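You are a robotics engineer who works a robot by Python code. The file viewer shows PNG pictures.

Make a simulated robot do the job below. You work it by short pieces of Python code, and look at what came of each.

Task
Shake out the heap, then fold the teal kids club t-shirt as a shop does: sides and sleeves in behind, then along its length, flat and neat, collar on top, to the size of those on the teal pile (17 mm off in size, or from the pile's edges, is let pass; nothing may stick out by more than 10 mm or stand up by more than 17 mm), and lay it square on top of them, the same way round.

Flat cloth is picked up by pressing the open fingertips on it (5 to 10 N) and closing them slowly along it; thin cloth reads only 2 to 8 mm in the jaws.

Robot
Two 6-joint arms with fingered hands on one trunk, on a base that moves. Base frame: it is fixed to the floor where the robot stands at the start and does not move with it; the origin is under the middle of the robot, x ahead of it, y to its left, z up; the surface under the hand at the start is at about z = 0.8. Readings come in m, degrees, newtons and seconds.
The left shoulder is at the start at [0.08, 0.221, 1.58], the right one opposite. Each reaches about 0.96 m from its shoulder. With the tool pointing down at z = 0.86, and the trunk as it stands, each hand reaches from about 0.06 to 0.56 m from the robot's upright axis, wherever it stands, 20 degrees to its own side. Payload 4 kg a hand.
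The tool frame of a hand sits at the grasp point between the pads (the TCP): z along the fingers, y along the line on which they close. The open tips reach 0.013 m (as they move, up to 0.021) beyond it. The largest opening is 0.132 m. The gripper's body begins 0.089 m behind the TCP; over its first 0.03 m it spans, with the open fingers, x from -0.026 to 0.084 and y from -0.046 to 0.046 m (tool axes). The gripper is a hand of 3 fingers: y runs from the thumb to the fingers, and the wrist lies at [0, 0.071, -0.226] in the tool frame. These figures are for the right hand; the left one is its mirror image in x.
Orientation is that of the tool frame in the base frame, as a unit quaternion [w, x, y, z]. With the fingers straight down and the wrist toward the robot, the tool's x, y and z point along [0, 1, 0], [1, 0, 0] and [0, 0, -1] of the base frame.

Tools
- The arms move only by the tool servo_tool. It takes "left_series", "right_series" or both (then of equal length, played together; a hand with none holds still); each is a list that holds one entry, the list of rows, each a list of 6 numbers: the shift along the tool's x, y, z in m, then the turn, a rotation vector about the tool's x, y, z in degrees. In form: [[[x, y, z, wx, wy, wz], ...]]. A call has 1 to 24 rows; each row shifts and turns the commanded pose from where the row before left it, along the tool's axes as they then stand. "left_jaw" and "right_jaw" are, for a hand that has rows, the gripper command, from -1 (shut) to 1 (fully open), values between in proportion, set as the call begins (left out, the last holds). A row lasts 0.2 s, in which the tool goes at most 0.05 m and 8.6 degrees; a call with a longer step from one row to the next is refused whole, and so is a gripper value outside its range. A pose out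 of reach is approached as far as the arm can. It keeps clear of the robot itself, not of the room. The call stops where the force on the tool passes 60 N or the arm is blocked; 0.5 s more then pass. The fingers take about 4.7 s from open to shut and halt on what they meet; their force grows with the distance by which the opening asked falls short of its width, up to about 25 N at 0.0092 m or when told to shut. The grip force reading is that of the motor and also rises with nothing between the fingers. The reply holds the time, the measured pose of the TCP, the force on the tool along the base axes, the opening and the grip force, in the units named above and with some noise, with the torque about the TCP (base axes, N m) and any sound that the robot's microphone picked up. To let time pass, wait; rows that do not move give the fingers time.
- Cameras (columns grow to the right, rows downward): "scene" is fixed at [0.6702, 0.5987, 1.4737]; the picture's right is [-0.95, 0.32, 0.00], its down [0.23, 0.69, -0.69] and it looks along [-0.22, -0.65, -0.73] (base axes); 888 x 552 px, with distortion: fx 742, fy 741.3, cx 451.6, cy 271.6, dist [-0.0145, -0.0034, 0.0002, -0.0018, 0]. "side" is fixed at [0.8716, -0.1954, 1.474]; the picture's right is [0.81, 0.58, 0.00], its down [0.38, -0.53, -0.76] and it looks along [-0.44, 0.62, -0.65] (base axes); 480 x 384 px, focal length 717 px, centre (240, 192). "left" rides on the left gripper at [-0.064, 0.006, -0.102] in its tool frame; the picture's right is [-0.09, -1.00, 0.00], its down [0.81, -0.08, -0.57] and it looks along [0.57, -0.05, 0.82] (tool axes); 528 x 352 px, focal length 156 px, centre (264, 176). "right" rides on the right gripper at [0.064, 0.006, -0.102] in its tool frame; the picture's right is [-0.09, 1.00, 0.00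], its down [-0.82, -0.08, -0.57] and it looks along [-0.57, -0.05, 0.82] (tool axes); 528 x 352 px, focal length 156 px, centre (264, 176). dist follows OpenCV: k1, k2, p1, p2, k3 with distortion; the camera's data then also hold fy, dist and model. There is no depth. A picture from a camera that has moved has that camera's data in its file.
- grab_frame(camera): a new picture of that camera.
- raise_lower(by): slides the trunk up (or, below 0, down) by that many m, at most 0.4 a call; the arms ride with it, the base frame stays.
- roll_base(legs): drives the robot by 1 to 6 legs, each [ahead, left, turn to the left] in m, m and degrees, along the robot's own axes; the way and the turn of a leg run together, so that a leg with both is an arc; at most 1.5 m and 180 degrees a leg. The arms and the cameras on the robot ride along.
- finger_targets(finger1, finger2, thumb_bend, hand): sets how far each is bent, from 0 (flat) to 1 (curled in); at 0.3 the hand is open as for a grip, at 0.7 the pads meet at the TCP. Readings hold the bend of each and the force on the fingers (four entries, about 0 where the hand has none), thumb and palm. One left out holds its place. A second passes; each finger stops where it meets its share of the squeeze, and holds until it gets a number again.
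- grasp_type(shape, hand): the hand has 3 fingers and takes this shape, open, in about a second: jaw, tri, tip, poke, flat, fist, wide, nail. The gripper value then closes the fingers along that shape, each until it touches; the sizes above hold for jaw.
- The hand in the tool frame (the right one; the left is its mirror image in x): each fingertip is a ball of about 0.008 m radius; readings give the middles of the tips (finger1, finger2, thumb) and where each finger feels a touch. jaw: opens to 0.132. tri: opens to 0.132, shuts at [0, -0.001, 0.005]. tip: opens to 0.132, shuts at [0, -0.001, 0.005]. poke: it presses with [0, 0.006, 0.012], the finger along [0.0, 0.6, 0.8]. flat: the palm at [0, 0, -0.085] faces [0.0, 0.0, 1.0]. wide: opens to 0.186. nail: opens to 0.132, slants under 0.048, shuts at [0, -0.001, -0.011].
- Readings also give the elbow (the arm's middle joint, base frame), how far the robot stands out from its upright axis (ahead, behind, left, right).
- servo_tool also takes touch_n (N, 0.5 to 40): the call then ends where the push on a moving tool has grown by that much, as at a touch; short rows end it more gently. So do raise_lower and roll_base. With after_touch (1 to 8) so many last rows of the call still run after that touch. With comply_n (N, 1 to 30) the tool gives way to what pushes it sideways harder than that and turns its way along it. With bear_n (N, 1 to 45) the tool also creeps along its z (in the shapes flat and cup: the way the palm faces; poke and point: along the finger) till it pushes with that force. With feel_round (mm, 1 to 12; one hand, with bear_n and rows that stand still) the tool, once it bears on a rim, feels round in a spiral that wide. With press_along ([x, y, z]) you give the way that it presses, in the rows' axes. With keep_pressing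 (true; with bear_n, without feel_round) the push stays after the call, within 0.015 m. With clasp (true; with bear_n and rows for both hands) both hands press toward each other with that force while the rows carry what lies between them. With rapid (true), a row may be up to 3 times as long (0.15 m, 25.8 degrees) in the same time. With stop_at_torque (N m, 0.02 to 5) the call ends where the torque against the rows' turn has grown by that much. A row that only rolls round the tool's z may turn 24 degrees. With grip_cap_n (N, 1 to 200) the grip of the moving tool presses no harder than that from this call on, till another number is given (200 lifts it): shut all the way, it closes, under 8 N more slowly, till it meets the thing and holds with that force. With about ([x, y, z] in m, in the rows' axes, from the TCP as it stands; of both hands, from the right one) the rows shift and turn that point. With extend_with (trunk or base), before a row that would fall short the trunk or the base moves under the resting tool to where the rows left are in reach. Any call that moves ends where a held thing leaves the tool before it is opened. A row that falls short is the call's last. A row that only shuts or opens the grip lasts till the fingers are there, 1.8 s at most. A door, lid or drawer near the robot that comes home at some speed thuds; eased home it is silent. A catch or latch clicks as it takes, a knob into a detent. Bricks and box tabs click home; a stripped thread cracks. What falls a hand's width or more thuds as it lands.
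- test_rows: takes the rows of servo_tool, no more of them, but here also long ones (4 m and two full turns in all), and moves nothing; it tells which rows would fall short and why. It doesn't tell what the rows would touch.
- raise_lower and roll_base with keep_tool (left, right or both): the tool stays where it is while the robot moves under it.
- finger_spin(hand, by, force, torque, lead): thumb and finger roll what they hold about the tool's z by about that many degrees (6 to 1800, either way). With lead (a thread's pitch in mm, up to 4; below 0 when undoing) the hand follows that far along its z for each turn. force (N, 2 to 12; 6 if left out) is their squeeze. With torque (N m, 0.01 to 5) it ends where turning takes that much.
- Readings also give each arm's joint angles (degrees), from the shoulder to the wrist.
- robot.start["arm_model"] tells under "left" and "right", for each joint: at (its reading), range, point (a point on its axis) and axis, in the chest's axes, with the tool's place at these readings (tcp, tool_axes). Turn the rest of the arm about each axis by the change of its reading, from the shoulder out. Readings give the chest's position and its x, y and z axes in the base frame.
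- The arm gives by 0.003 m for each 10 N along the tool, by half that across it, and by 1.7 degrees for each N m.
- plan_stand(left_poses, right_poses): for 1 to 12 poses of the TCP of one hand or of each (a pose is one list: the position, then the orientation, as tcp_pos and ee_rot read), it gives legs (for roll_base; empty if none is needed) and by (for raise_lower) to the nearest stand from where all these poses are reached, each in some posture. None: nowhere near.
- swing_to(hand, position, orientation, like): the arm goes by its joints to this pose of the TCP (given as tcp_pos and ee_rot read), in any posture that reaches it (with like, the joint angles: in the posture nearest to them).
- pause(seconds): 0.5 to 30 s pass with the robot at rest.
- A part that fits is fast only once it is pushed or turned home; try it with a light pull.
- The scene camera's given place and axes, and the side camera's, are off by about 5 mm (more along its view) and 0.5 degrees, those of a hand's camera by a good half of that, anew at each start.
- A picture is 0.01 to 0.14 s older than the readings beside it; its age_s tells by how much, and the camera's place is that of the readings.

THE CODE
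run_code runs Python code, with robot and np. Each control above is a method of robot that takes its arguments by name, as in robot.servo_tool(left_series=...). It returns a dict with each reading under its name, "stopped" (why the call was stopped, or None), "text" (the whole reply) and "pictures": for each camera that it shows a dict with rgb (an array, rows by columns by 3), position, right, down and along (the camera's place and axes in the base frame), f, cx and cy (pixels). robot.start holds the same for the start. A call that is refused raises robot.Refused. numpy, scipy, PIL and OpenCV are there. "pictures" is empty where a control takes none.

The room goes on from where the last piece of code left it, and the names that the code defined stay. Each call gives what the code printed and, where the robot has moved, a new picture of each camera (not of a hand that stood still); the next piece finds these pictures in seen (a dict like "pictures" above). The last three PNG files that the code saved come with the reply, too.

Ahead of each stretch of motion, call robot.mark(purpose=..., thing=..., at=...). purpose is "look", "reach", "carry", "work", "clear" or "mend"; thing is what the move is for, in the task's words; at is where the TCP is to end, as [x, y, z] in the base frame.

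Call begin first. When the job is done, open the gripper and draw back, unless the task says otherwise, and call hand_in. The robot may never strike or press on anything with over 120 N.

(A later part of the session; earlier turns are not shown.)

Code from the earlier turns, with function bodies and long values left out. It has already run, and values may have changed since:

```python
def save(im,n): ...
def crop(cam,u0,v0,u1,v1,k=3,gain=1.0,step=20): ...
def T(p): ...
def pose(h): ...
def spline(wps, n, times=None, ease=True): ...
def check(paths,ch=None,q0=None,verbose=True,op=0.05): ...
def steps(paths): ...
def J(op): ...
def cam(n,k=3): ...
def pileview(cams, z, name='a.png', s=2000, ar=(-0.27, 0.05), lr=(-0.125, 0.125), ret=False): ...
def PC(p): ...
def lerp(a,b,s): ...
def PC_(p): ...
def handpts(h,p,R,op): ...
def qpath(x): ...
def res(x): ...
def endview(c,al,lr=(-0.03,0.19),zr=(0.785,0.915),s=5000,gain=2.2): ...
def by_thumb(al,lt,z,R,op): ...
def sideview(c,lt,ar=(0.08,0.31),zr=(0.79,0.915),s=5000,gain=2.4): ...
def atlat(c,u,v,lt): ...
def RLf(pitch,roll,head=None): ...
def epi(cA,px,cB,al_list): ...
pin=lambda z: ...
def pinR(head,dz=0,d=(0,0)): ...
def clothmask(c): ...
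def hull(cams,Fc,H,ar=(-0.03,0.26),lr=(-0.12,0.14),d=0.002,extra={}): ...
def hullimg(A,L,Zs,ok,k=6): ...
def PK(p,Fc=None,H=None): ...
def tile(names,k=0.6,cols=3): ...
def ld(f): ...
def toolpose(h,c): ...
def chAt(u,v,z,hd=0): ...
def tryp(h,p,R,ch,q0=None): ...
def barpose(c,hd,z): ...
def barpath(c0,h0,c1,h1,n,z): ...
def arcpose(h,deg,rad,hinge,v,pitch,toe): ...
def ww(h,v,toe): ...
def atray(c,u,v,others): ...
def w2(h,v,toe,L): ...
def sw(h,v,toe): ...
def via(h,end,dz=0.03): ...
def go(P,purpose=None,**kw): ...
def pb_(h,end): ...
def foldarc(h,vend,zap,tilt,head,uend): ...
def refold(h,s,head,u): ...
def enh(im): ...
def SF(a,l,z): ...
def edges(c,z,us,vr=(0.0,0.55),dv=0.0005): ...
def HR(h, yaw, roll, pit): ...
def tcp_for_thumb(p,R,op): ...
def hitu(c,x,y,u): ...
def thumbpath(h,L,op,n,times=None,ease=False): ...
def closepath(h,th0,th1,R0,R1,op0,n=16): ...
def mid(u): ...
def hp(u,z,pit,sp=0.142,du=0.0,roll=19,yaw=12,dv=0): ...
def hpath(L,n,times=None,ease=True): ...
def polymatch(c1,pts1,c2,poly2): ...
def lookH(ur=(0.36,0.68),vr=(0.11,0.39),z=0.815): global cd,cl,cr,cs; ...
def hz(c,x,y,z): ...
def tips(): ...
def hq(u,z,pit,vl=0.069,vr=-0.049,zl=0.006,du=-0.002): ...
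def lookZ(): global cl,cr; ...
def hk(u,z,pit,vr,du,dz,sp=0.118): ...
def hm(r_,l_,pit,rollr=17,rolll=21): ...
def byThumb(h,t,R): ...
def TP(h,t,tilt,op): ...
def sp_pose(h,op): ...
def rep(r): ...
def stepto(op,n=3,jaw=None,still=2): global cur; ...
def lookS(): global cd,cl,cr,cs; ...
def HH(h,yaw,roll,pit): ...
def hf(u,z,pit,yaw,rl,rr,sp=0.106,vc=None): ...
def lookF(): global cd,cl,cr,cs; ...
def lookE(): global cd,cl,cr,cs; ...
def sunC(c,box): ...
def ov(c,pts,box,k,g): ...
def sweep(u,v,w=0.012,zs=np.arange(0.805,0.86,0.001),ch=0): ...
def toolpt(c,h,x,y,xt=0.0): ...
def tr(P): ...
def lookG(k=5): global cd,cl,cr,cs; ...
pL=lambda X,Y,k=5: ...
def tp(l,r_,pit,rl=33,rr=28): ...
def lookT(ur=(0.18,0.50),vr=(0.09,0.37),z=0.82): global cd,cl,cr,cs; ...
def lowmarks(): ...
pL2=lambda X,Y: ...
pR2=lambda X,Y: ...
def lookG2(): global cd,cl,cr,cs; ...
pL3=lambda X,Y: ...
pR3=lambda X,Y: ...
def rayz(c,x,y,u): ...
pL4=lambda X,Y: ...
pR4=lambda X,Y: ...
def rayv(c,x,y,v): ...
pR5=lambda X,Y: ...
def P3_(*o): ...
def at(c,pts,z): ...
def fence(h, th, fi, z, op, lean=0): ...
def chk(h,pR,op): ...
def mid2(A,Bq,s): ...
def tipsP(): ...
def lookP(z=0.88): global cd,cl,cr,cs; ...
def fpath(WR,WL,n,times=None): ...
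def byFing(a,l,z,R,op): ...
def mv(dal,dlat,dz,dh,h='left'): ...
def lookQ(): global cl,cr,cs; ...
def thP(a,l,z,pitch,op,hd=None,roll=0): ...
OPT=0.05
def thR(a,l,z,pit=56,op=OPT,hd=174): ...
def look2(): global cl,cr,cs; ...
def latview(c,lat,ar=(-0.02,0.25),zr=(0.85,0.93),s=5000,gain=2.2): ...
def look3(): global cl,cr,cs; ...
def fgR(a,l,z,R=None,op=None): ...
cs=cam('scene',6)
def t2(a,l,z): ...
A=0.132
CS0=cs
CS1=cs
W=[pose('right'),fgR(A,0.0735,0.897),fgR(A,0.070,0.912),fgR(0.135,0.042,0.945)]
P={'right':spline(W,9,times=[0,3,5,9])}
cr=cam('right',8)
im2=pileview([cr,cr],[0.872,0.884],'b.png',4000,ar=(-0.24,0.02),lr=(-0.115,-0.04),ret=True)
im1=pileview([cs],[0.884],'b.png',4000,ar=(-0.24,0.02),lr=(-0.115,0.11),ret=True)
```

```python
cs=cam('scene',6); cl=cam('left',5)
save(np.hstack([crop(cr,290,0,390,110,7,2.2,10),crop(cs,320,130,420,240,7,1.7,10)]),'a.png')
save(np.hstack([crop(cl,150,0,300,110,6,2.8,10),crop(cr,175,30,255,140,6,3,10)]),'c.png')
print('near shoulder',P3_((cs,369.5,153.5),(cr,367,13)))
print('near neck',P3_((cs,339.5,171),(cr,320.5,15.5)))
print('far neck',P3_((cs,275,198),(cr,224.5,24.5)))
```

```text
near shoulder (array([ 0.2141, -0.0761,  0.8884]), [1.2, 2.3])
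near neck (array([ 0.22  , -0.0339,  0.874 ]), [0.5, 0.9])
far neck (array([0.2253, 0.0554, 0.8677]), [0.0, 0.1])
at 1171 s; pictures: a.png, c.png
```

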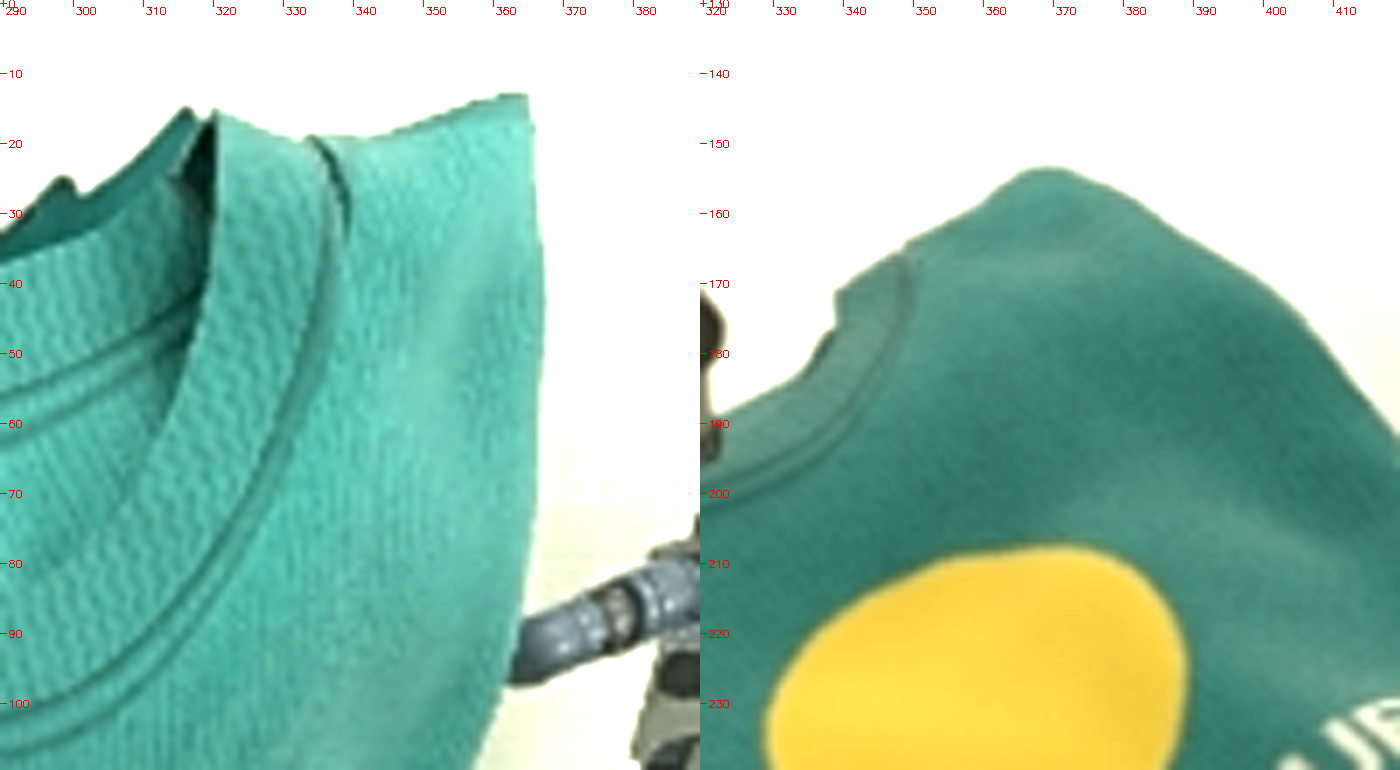

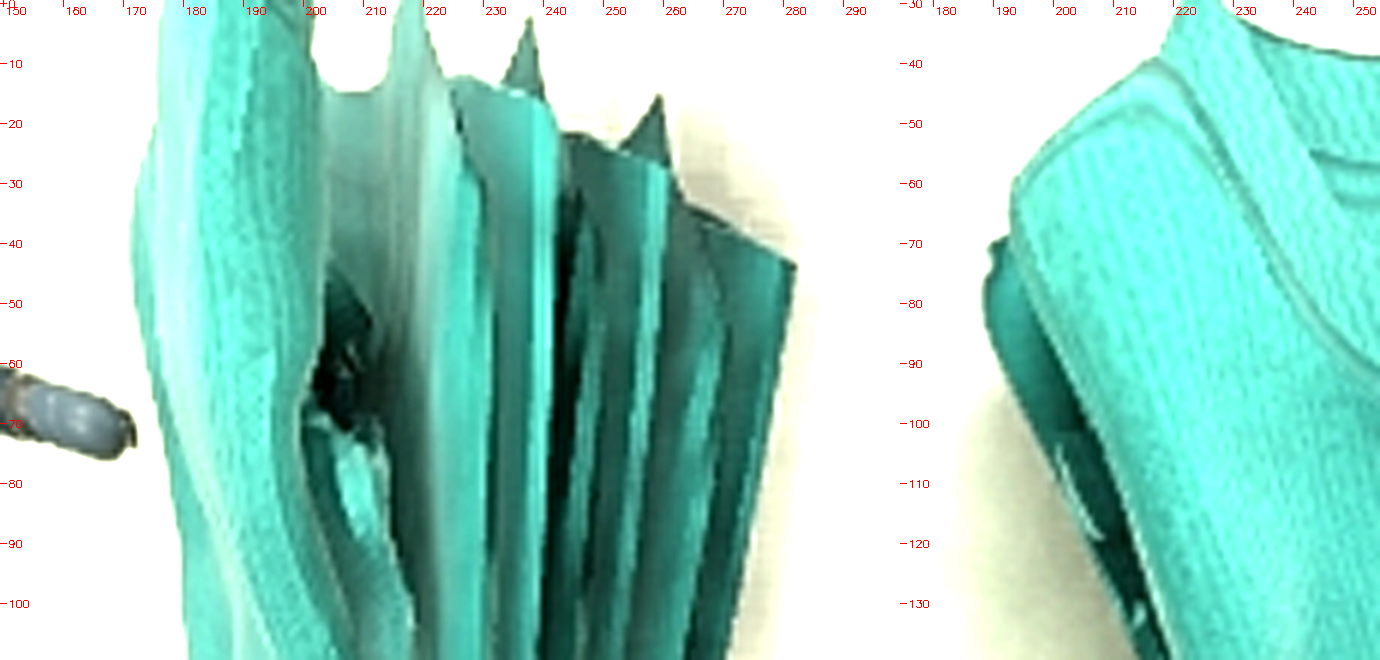

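```python
A=0.052
W=[pose('right'),fgR(0.07,0.050,0.922),fgR(A,0.054,0.899),fgR(A,0.059,0.893),fgR(A,0.065,0.889),fgR(A,0.069,0.8875)]
P={'right':spline(W,14,times=[0,4,7.5,10,12.5,14.5])}
CS1=cs
r=go(P,'work')
tipsP(); look3()
pileview([CS1,cs],[0.884,0.884],'b.png',3500,ar=(-0.24,0.02),lr=(-0.12,0.11))
```

```text
right 14 max step 0.0161 0.05
right maxerr 0.0000 at 9 qmin [ -30.   28.   19.   -7.  -81. -153.] qmax [ -24.   48.   64.   -5.  -57. -145.] maxdq 5.2 end [ -29.   48.   19.   -7.  -57. -145.]
arm gap [0.144 0.    1.    0.   ]
t 1173.9 stopped None
  left uvz [ 0.3652 -0.172   0.8595] {'ft_force': [1.5, -0.5, -1.4], 'opening': 0.0493, 'grasp_force': 0.1, 'joint angles': [-82.5, -19.0, 0.0, 97.4, -23.1, -78.7, 92.8]}
  right uvz [ 0.6453 -0.0951  0.8736] {'ft_force': [-1.5, 0.1, 1.5], 'opening': 0.0603, 'grasp_force': 0.0, 'joint angles': [-29.1, 44.1, 0.0, 26.4, -7.3, -60.4, -145.0]}
  err right [ 0.0013 -0.0002 -0.0005] 0.3
left [[0.1255, -0.1588, 0.887], [0.1009, -0.1603, 0.8856], [0.1141, -0.1907, 0.8275]] [0.1, 0.0, 0.0, 0.0, 0.1, 0.0]
right [[0.064, 0.0688, 0.8867], [0.0398, 0.0711, 0.8877], [0.0594, 0.1389, 0.852]] [0.0, 0.0, 0.0, 0.1, 0.0, 0.0]
at 1174 s; pictures: scene, right, side, a.png, c.png, b.png
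```

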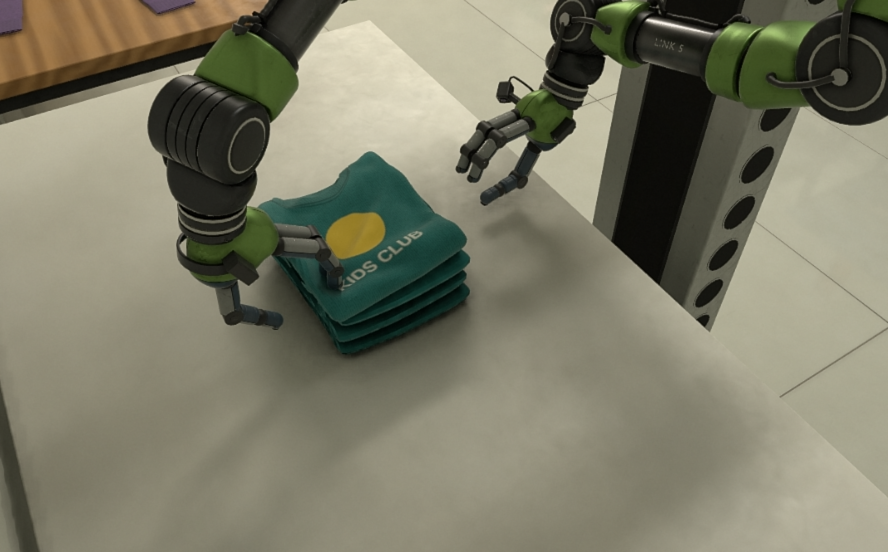

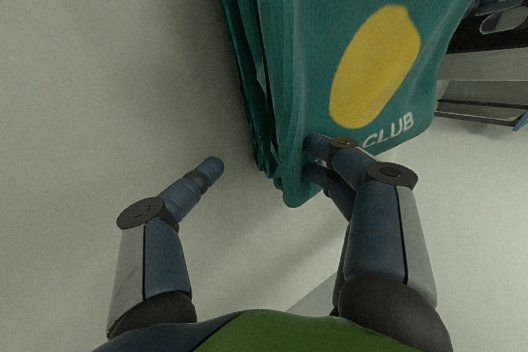

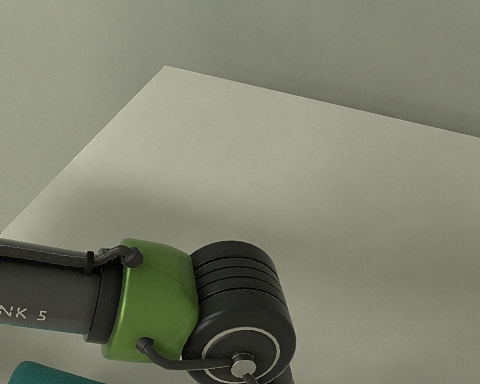

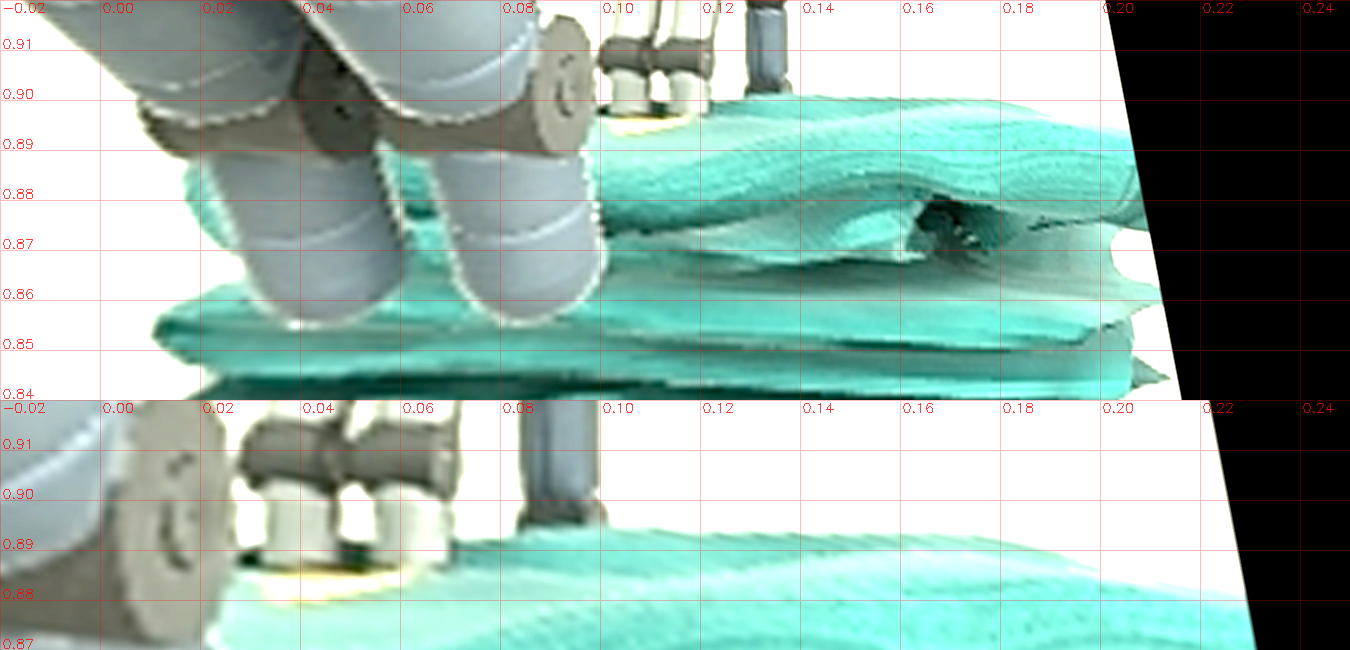

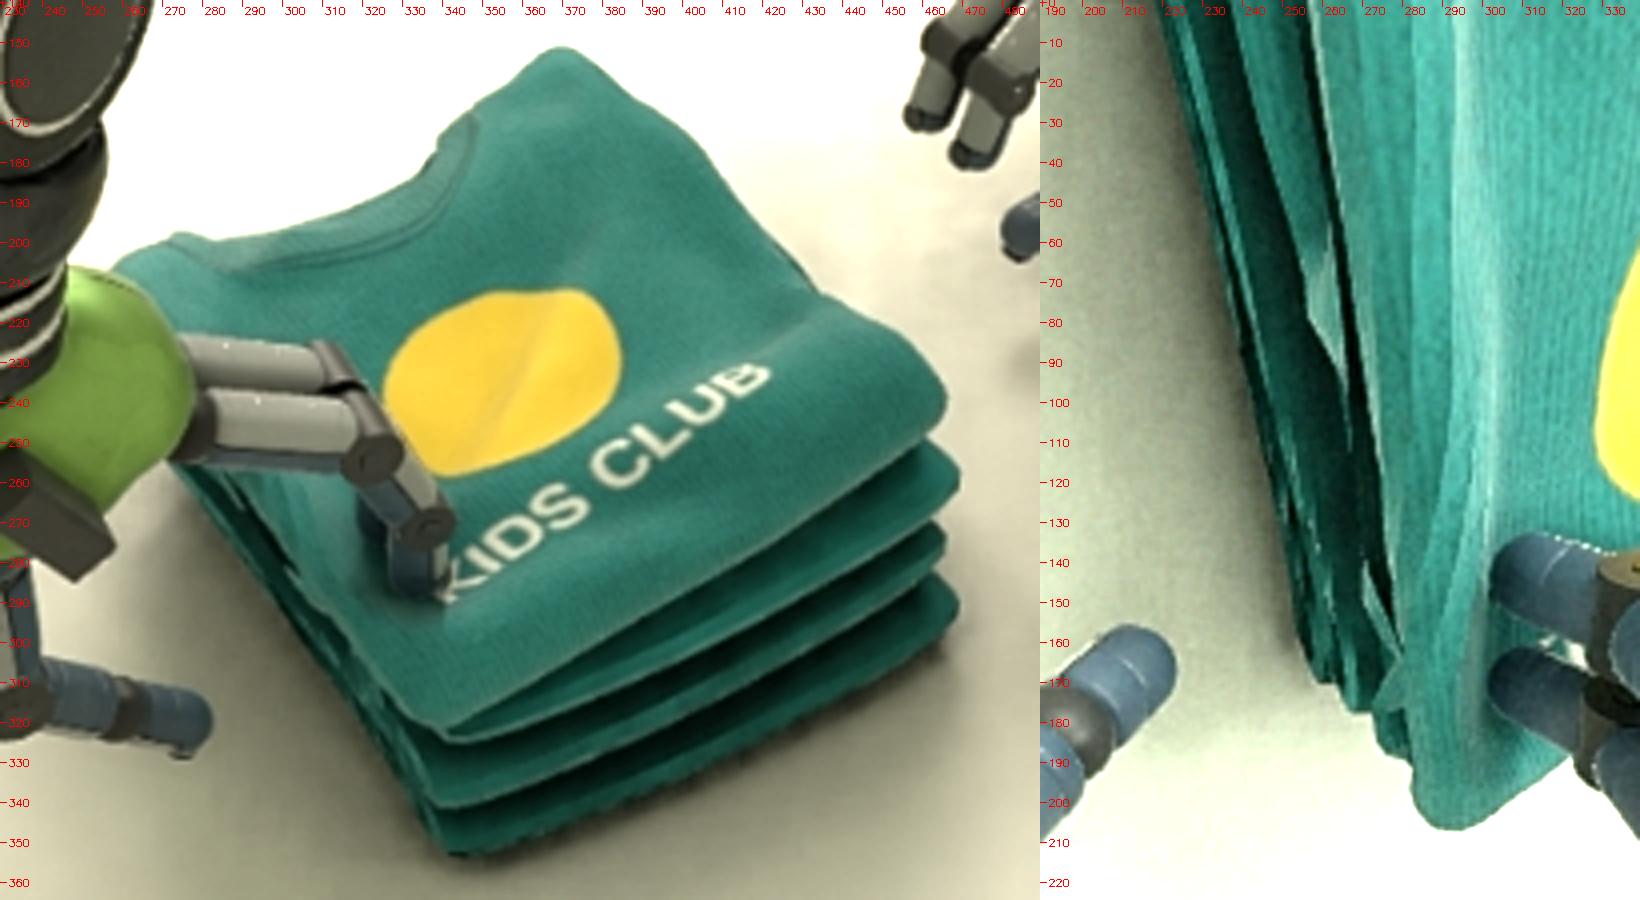

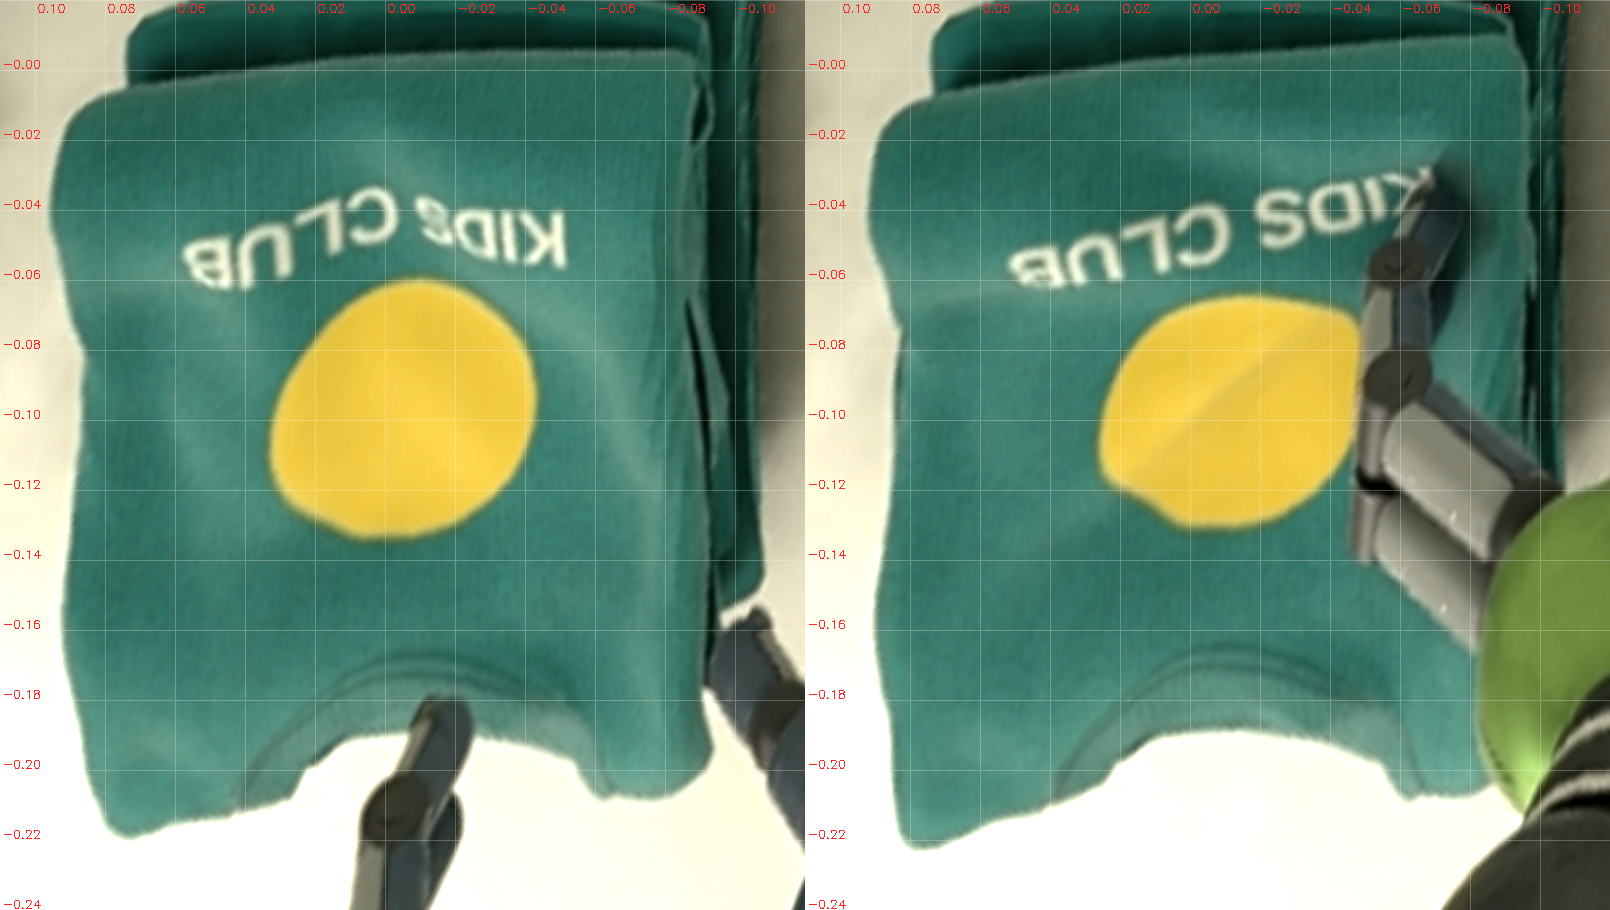

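```python
W=[pose('right'),fgR(A,0.068,0.899),fgR(A+0.004,0.066,0.914),fgR(0.135,0.045,0.965)]
P={'right':spline(W,10,times=[0,3,5,10])}
r=go(P,'clear')
tipsP(); look3(); cr=cam('right',8)
print(PC(T(cr['position'])))
im2=pileview([cr,cr],[0.872,0.884],'b.png',4000,ar=(-0.24,0.02),lr=(-0.115,-0.04),ret=True)
im1=pileview([cs],[0.884],'b.png',4000,ar=(-0.24,0.02),lr=(-0.115,0.11),ret=True)
save(np.hstack([im1,im2]),'b.png')
```

```text
right 10 max step 0.022 0.08
right maxerr 0.0000 at 9 qmin [ -29.   27.   21.   -7.  -86. -155.] qmax [ -22.   47.   70.   -5.  -58. -145.] maxdq 7.5 end [ -22.   27.   70.   -5.  -86. -155.]
arm gap [0.143 9.    1.    0.   ]
t 1176.8 stopped None
  left uvz [ 0.3653 -0.1721  0.8594] {'ft_force': [1.5, -0.6, -1.0], 'opening': 0.0493, 'grasp_force': 0.0, 'joint angles': [-82.5, -19.0, 0.0, 97.4, -23.1, -78.7, 92.8]}
  right uvz [ 0.6251 -0.1795  0.952 ] {'ft_force': [-0.8, 0.4, 0.5], 'opening': 0.06, 'grasp_force': 0.0, 'joint angles': [-22.5, 25.9, 0.0, 71.5, -5.2, -86.4, -154.9]}
  err right [-0.0004 -0.0001  0.0004] 0.3
left [[0.1256, -0.1586, 0.8869], [0.101, -0.1602, 0.8855], [0.1142, -0.1907, 0.8274]] [0.0, 0.0, 0.0, 0.0, 0.0, 0.0]
right [[0.1469, 0.0431, 0.9651], [0.1228, 0.0456, 0.9651], [0.1422, 0.1132, 0.9304]] [0.1, 0.0, 0.0, 0.0, 0.0, 0.0]
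[0.2024 0.1134 1.0454]
at 1177 s; pictures: scene, right, side, a.png, c.png, b.png
```

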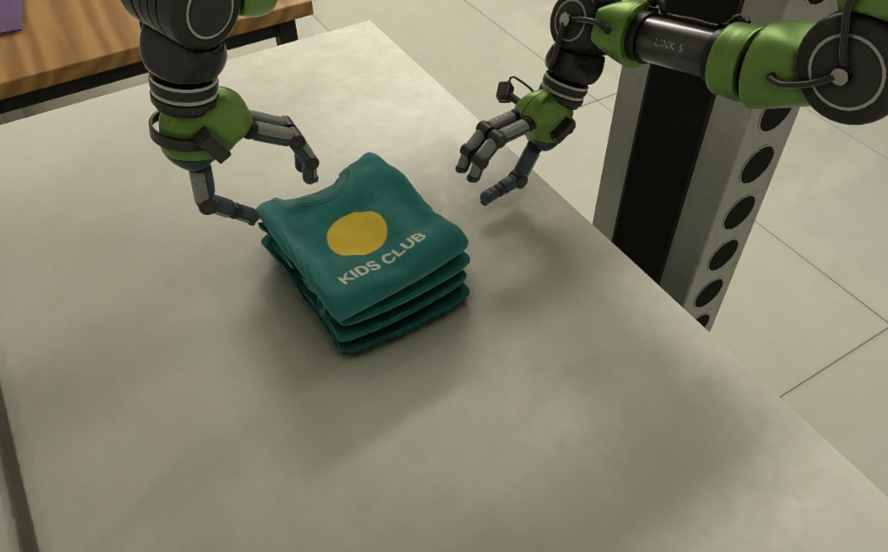

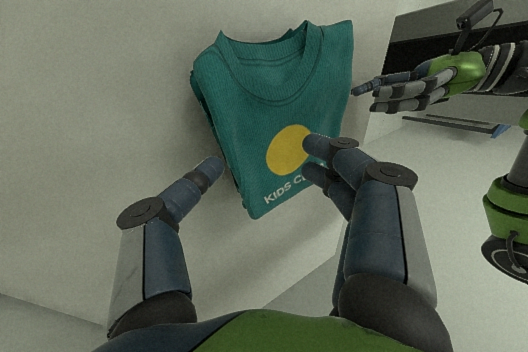

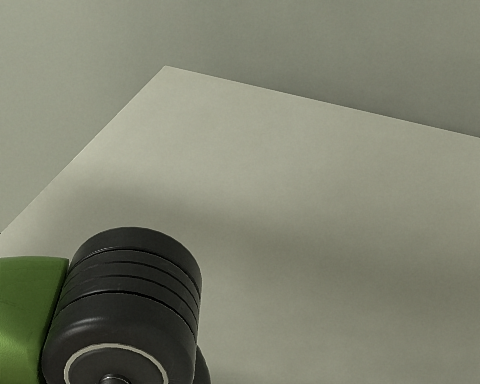

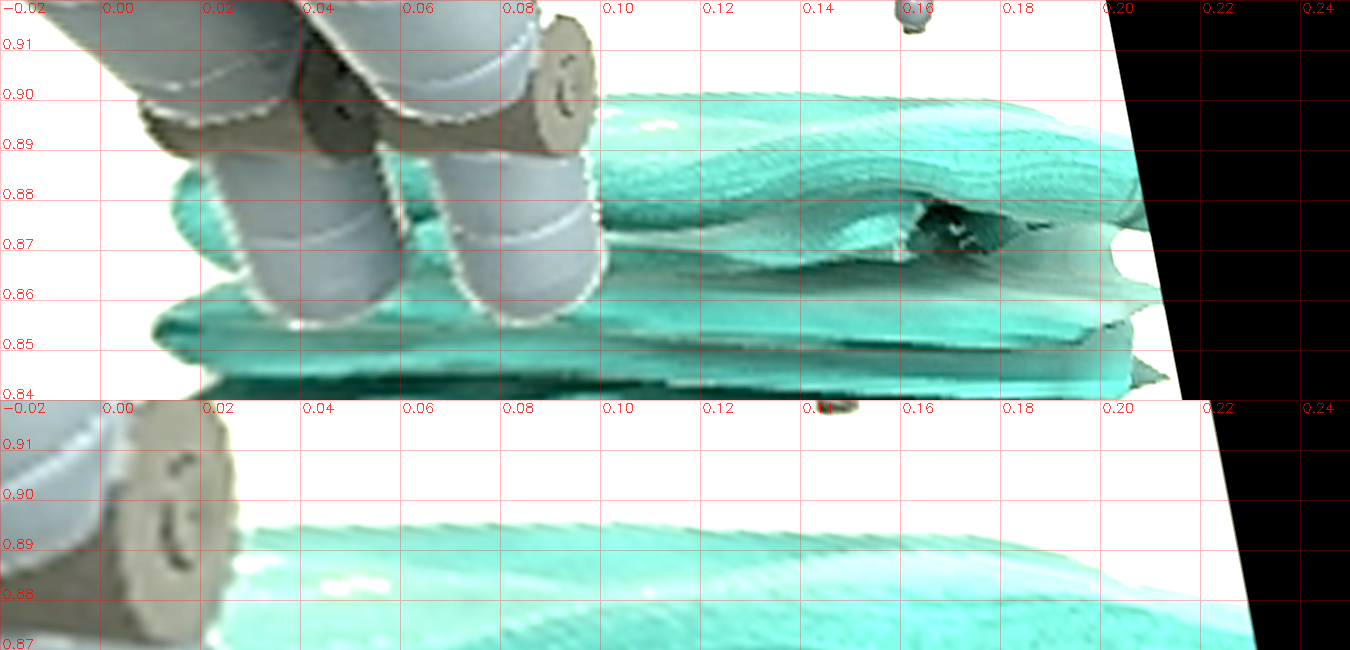

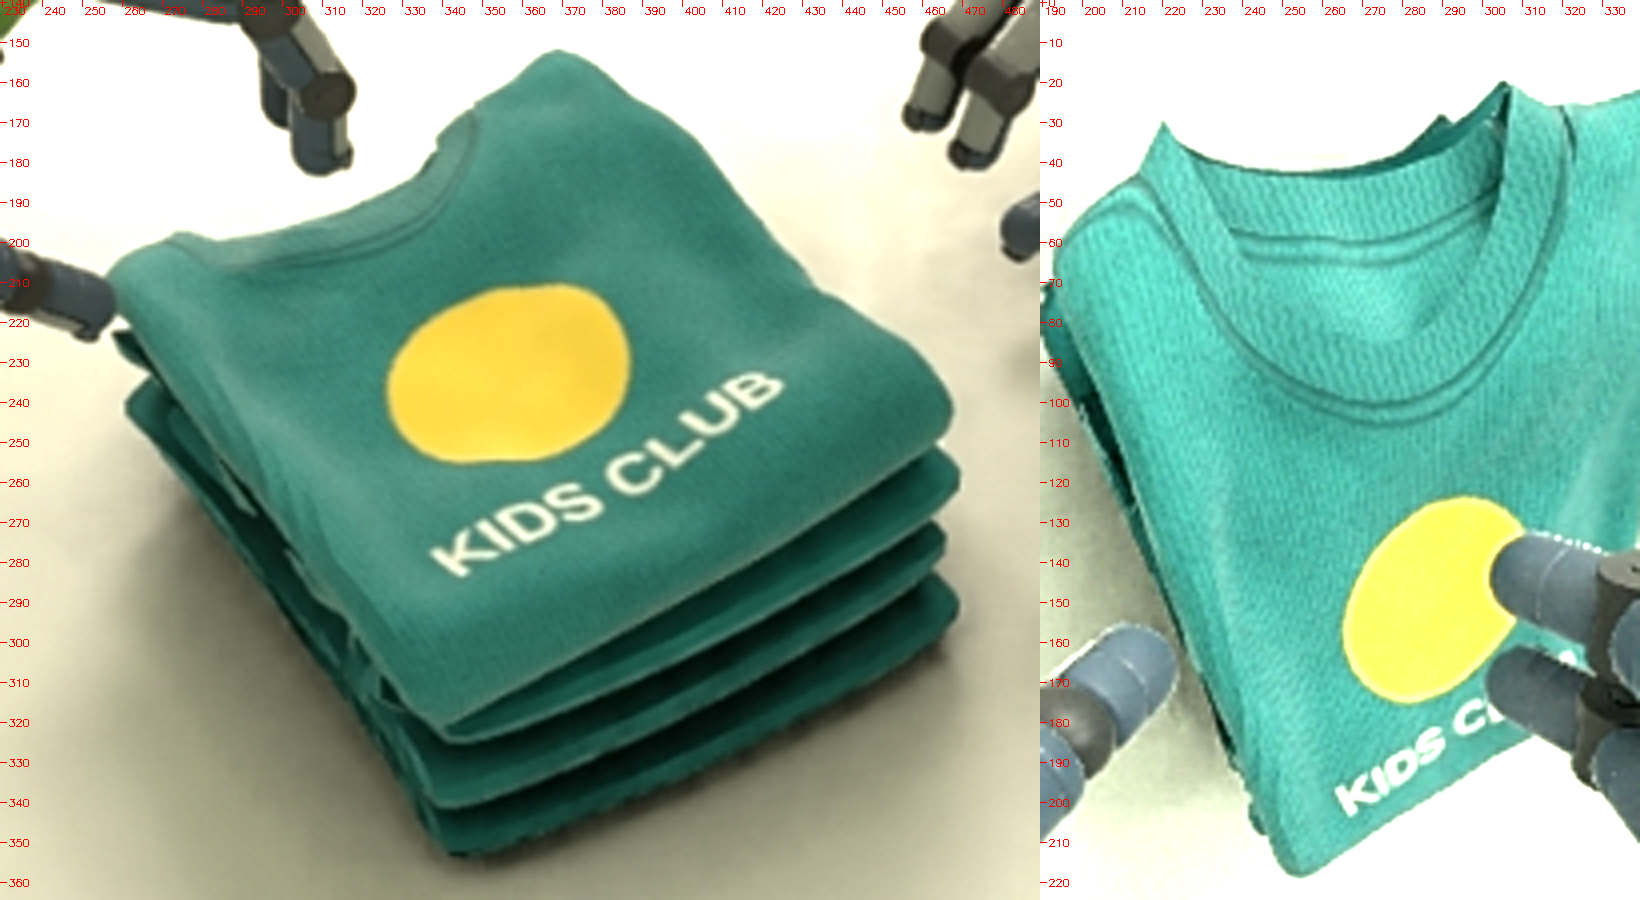

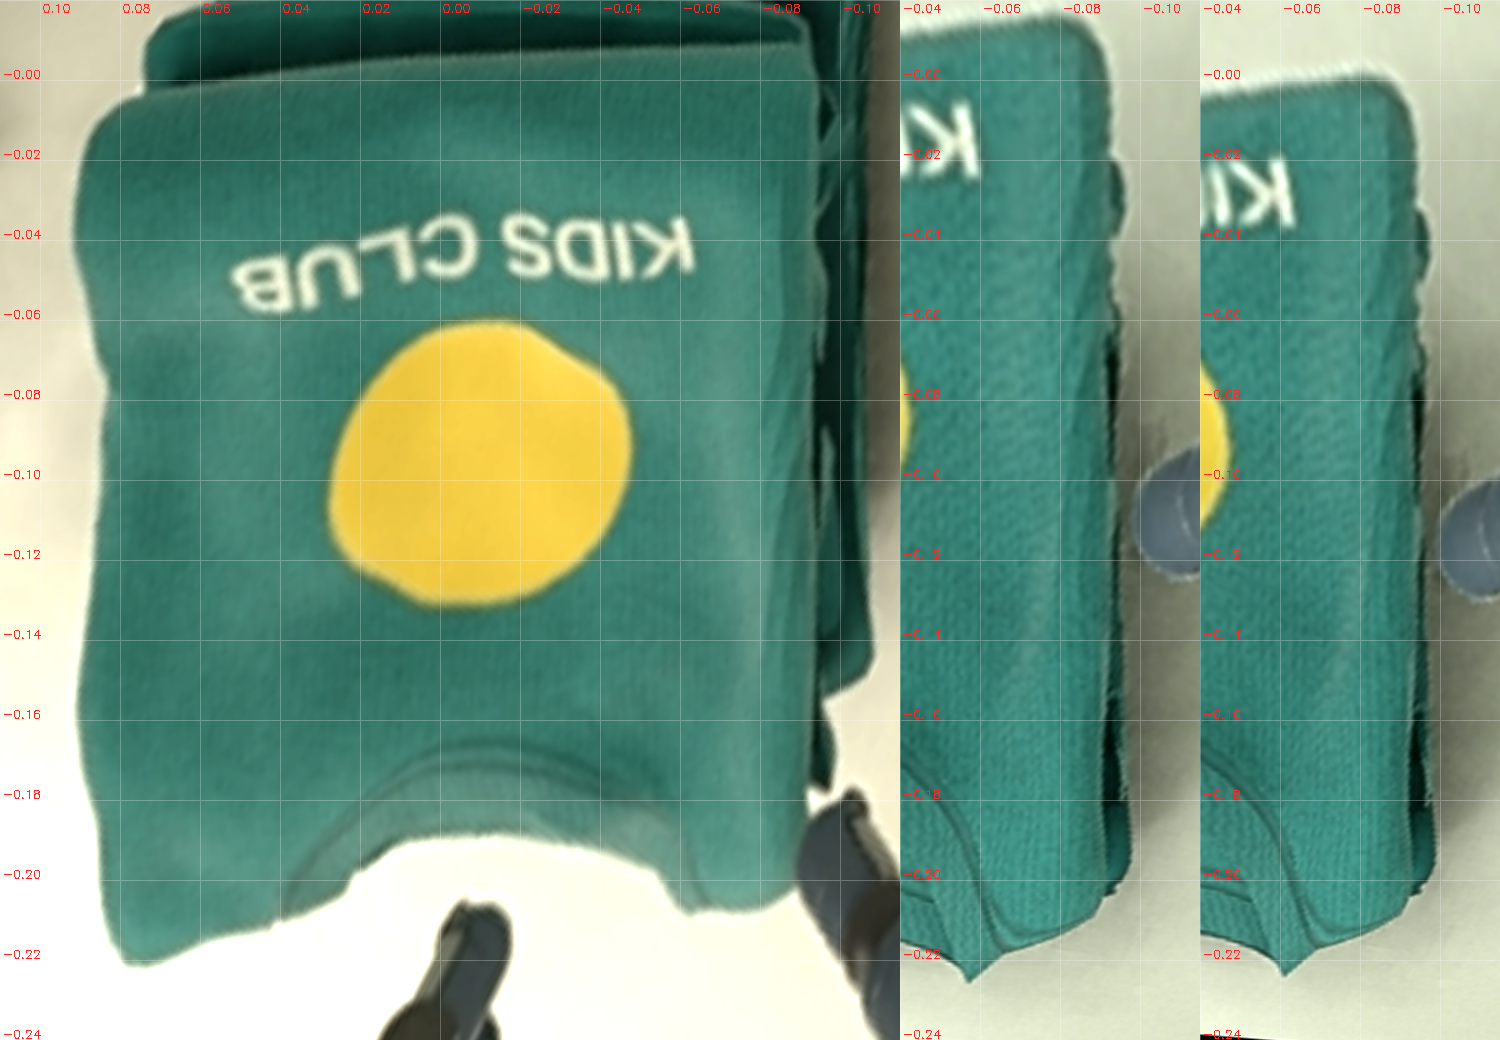

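```python
WR=[pose('right'),thP(0.24,0.10,0.975,62,0.09,150),thP(0.36,0.04,0.99,60,0.11,112)]
WL=[pose('left'),thP(0.13,-0.165,0.90,40,OPT,6),thP(0.155,-0.105,0.955,50,0.07,6)]
P={'right':spline(WR,14),'left':spline(WL,14,times=[0,0.55,1])}
steps(P); Q=check(P); t=tr(P); print(t)
print([chk('left',p,0.07)[:2] for p in P['left'][::3]])
```

```text
right 14 max step 0.0182 6.29
left 14 max step 0.017 2.17
right maxerr 0.0000 at 10 qmin [ -21.   11.   73.  -10. -112. -153.] qmax [   1.   26.  105.   -6.  -88. -117.] maxdq 3.6 end [   1.   11.  105.  -10. -112. -117.]
left maxerr 0.0000 at 9 qmin [ -81.  -20.   99.  -22. -110.   56.] qmax [-50.  -5. 116.   0. -79.  90.] maxdq 3.7 end [ -50.   -5.  115.    0. -110.   56.]
arm gap [0.065 7.    1.    0.   ]
[]
[[[0.1156, -0.1955, 0.8247], [0.1259, -0.1525, 0.9006]], [[0.1197, -0.1913, 0.8492], [0.1298, -0.1429, 0.9218]], [[0.1284, -0.175, 0.8855], [0.1382, -0.1192, 0.9526]], [[0.1406, -0.146, 0.9225], [0.1501, -0.0835, 0.9835]], [[0.1519, -0.1141, 0.9483], [0.1613, -0.0474, 1.0047]]]
at 1177 s; pictures: scene, side
```

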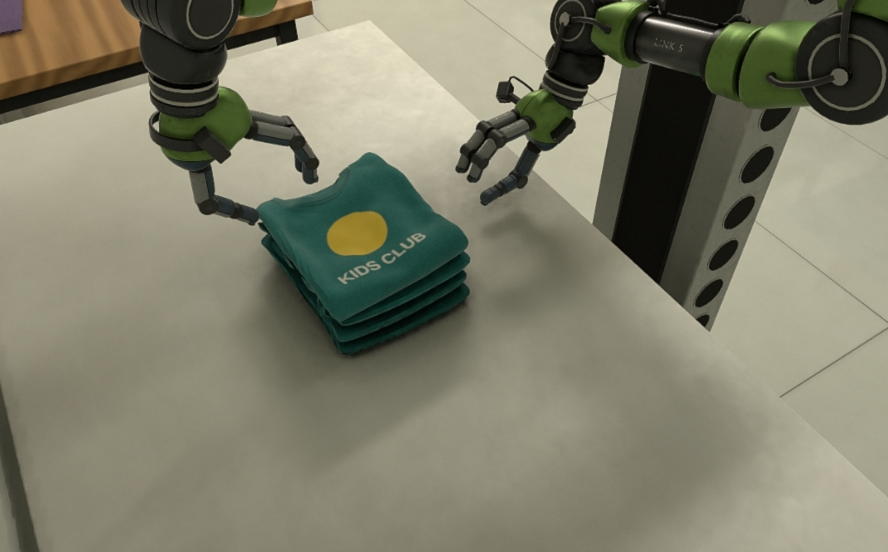

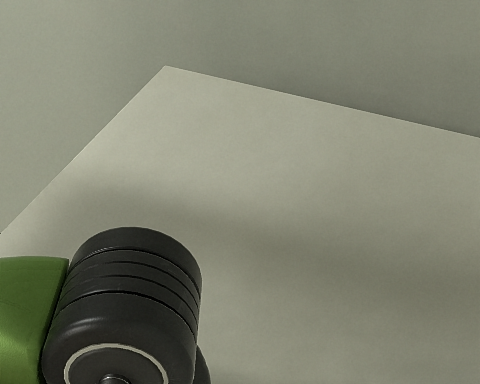

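```python
CRF=cr
r=go(P,'clear',right_jaw=J(0.11),left_jaw=J(0.065))
tipsP()
cs,cl,cr=cam('scene',6),cam('left',8),cam('right',6)
for c in (cl,cr): print(PC(T(c['position'])))
save(np.hstack([crop(cl,150,10,340,220,4,2.4,10),crop(cr,190,0,380,210,4,2.4,10)]),'a.png')
pileview([cl,cl],[0.872,0.884],'b.png',4000,ar=(-0.24,0.02),lr=(0.02,0.125))
pileview([cs,cl,cr],[0.88]*3,'c.png',1900,ar=(-0.26,0.04),lr=(-0.13,0.13))
```

```text
right 14 max step 0.0182 6.29
left 14 max step 0.017 2.17
right maxerr 0.0000 at 10 qmin [ -21.   11.   73.  -10. -112. -153.] qmax [   1.   26.  105.   -6.  -88. -117.] maxdq 3.6 end [   1.   11.  105.  -10. -112. -117.]
left maxerr 0.0000 at 9 qmin [ -81.  -20.   99.  -22. -110.   56.] qmax [-50.  -5. 116.   0. -79.  90.] maxdq 3.7 end [ -50.   -5.  115.    0. -110.   56.]
arm gap [0.065 7.    1.    0.   ]
t 1180.2 stopped None
  left uvz [ 0.4717 -0.2052  0.9865] {'ft_force': [0.2, 0.1, -0.6], 'opening': 0.0645, 'grasp_force': 0.0, 'joint angles': [-51.0, -5.2, 0.0, 115.4, -0.1, -109.8, 56.2]}
  right uvz [ 0.5807 -0.3542  1.0257] {'ft_force': [-0.1, 0.5, 0.8], 'opening': 0.1106, 'grasp_force': 0.1, 'joint angles': [1.5, 10.9, 0.0, 105.7, -10.1, -112.3, -117.3]}
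  err right [ 0.0013 -0.0008  0.0002] 0.3
  err left [-0.0005 -0.0006  0.0002] 0.3
left [[0.1651, -0.04, 1.0084], [0.1409, -0.0411, 1.0089], [0.1556, -0.1042, 0.9567]] [0.0, 0.1, 0.1, 0.0, 0.1, 0.0]
right [[0.2604, -0.0053, 1.0519], [0.2524, 0.0183, 1.0527], [0.3604, 0.0414, 0.9894]] [0.0, 0.0, 0.0, 0.1, 0.1, 0.0]
[ 0.2182 -0.1356  1.0664]
[ 0.3693 -0.0185  1.1179]
at 1180 s; pictures: scene, right, left, side, a.png, b.png, c.png
```

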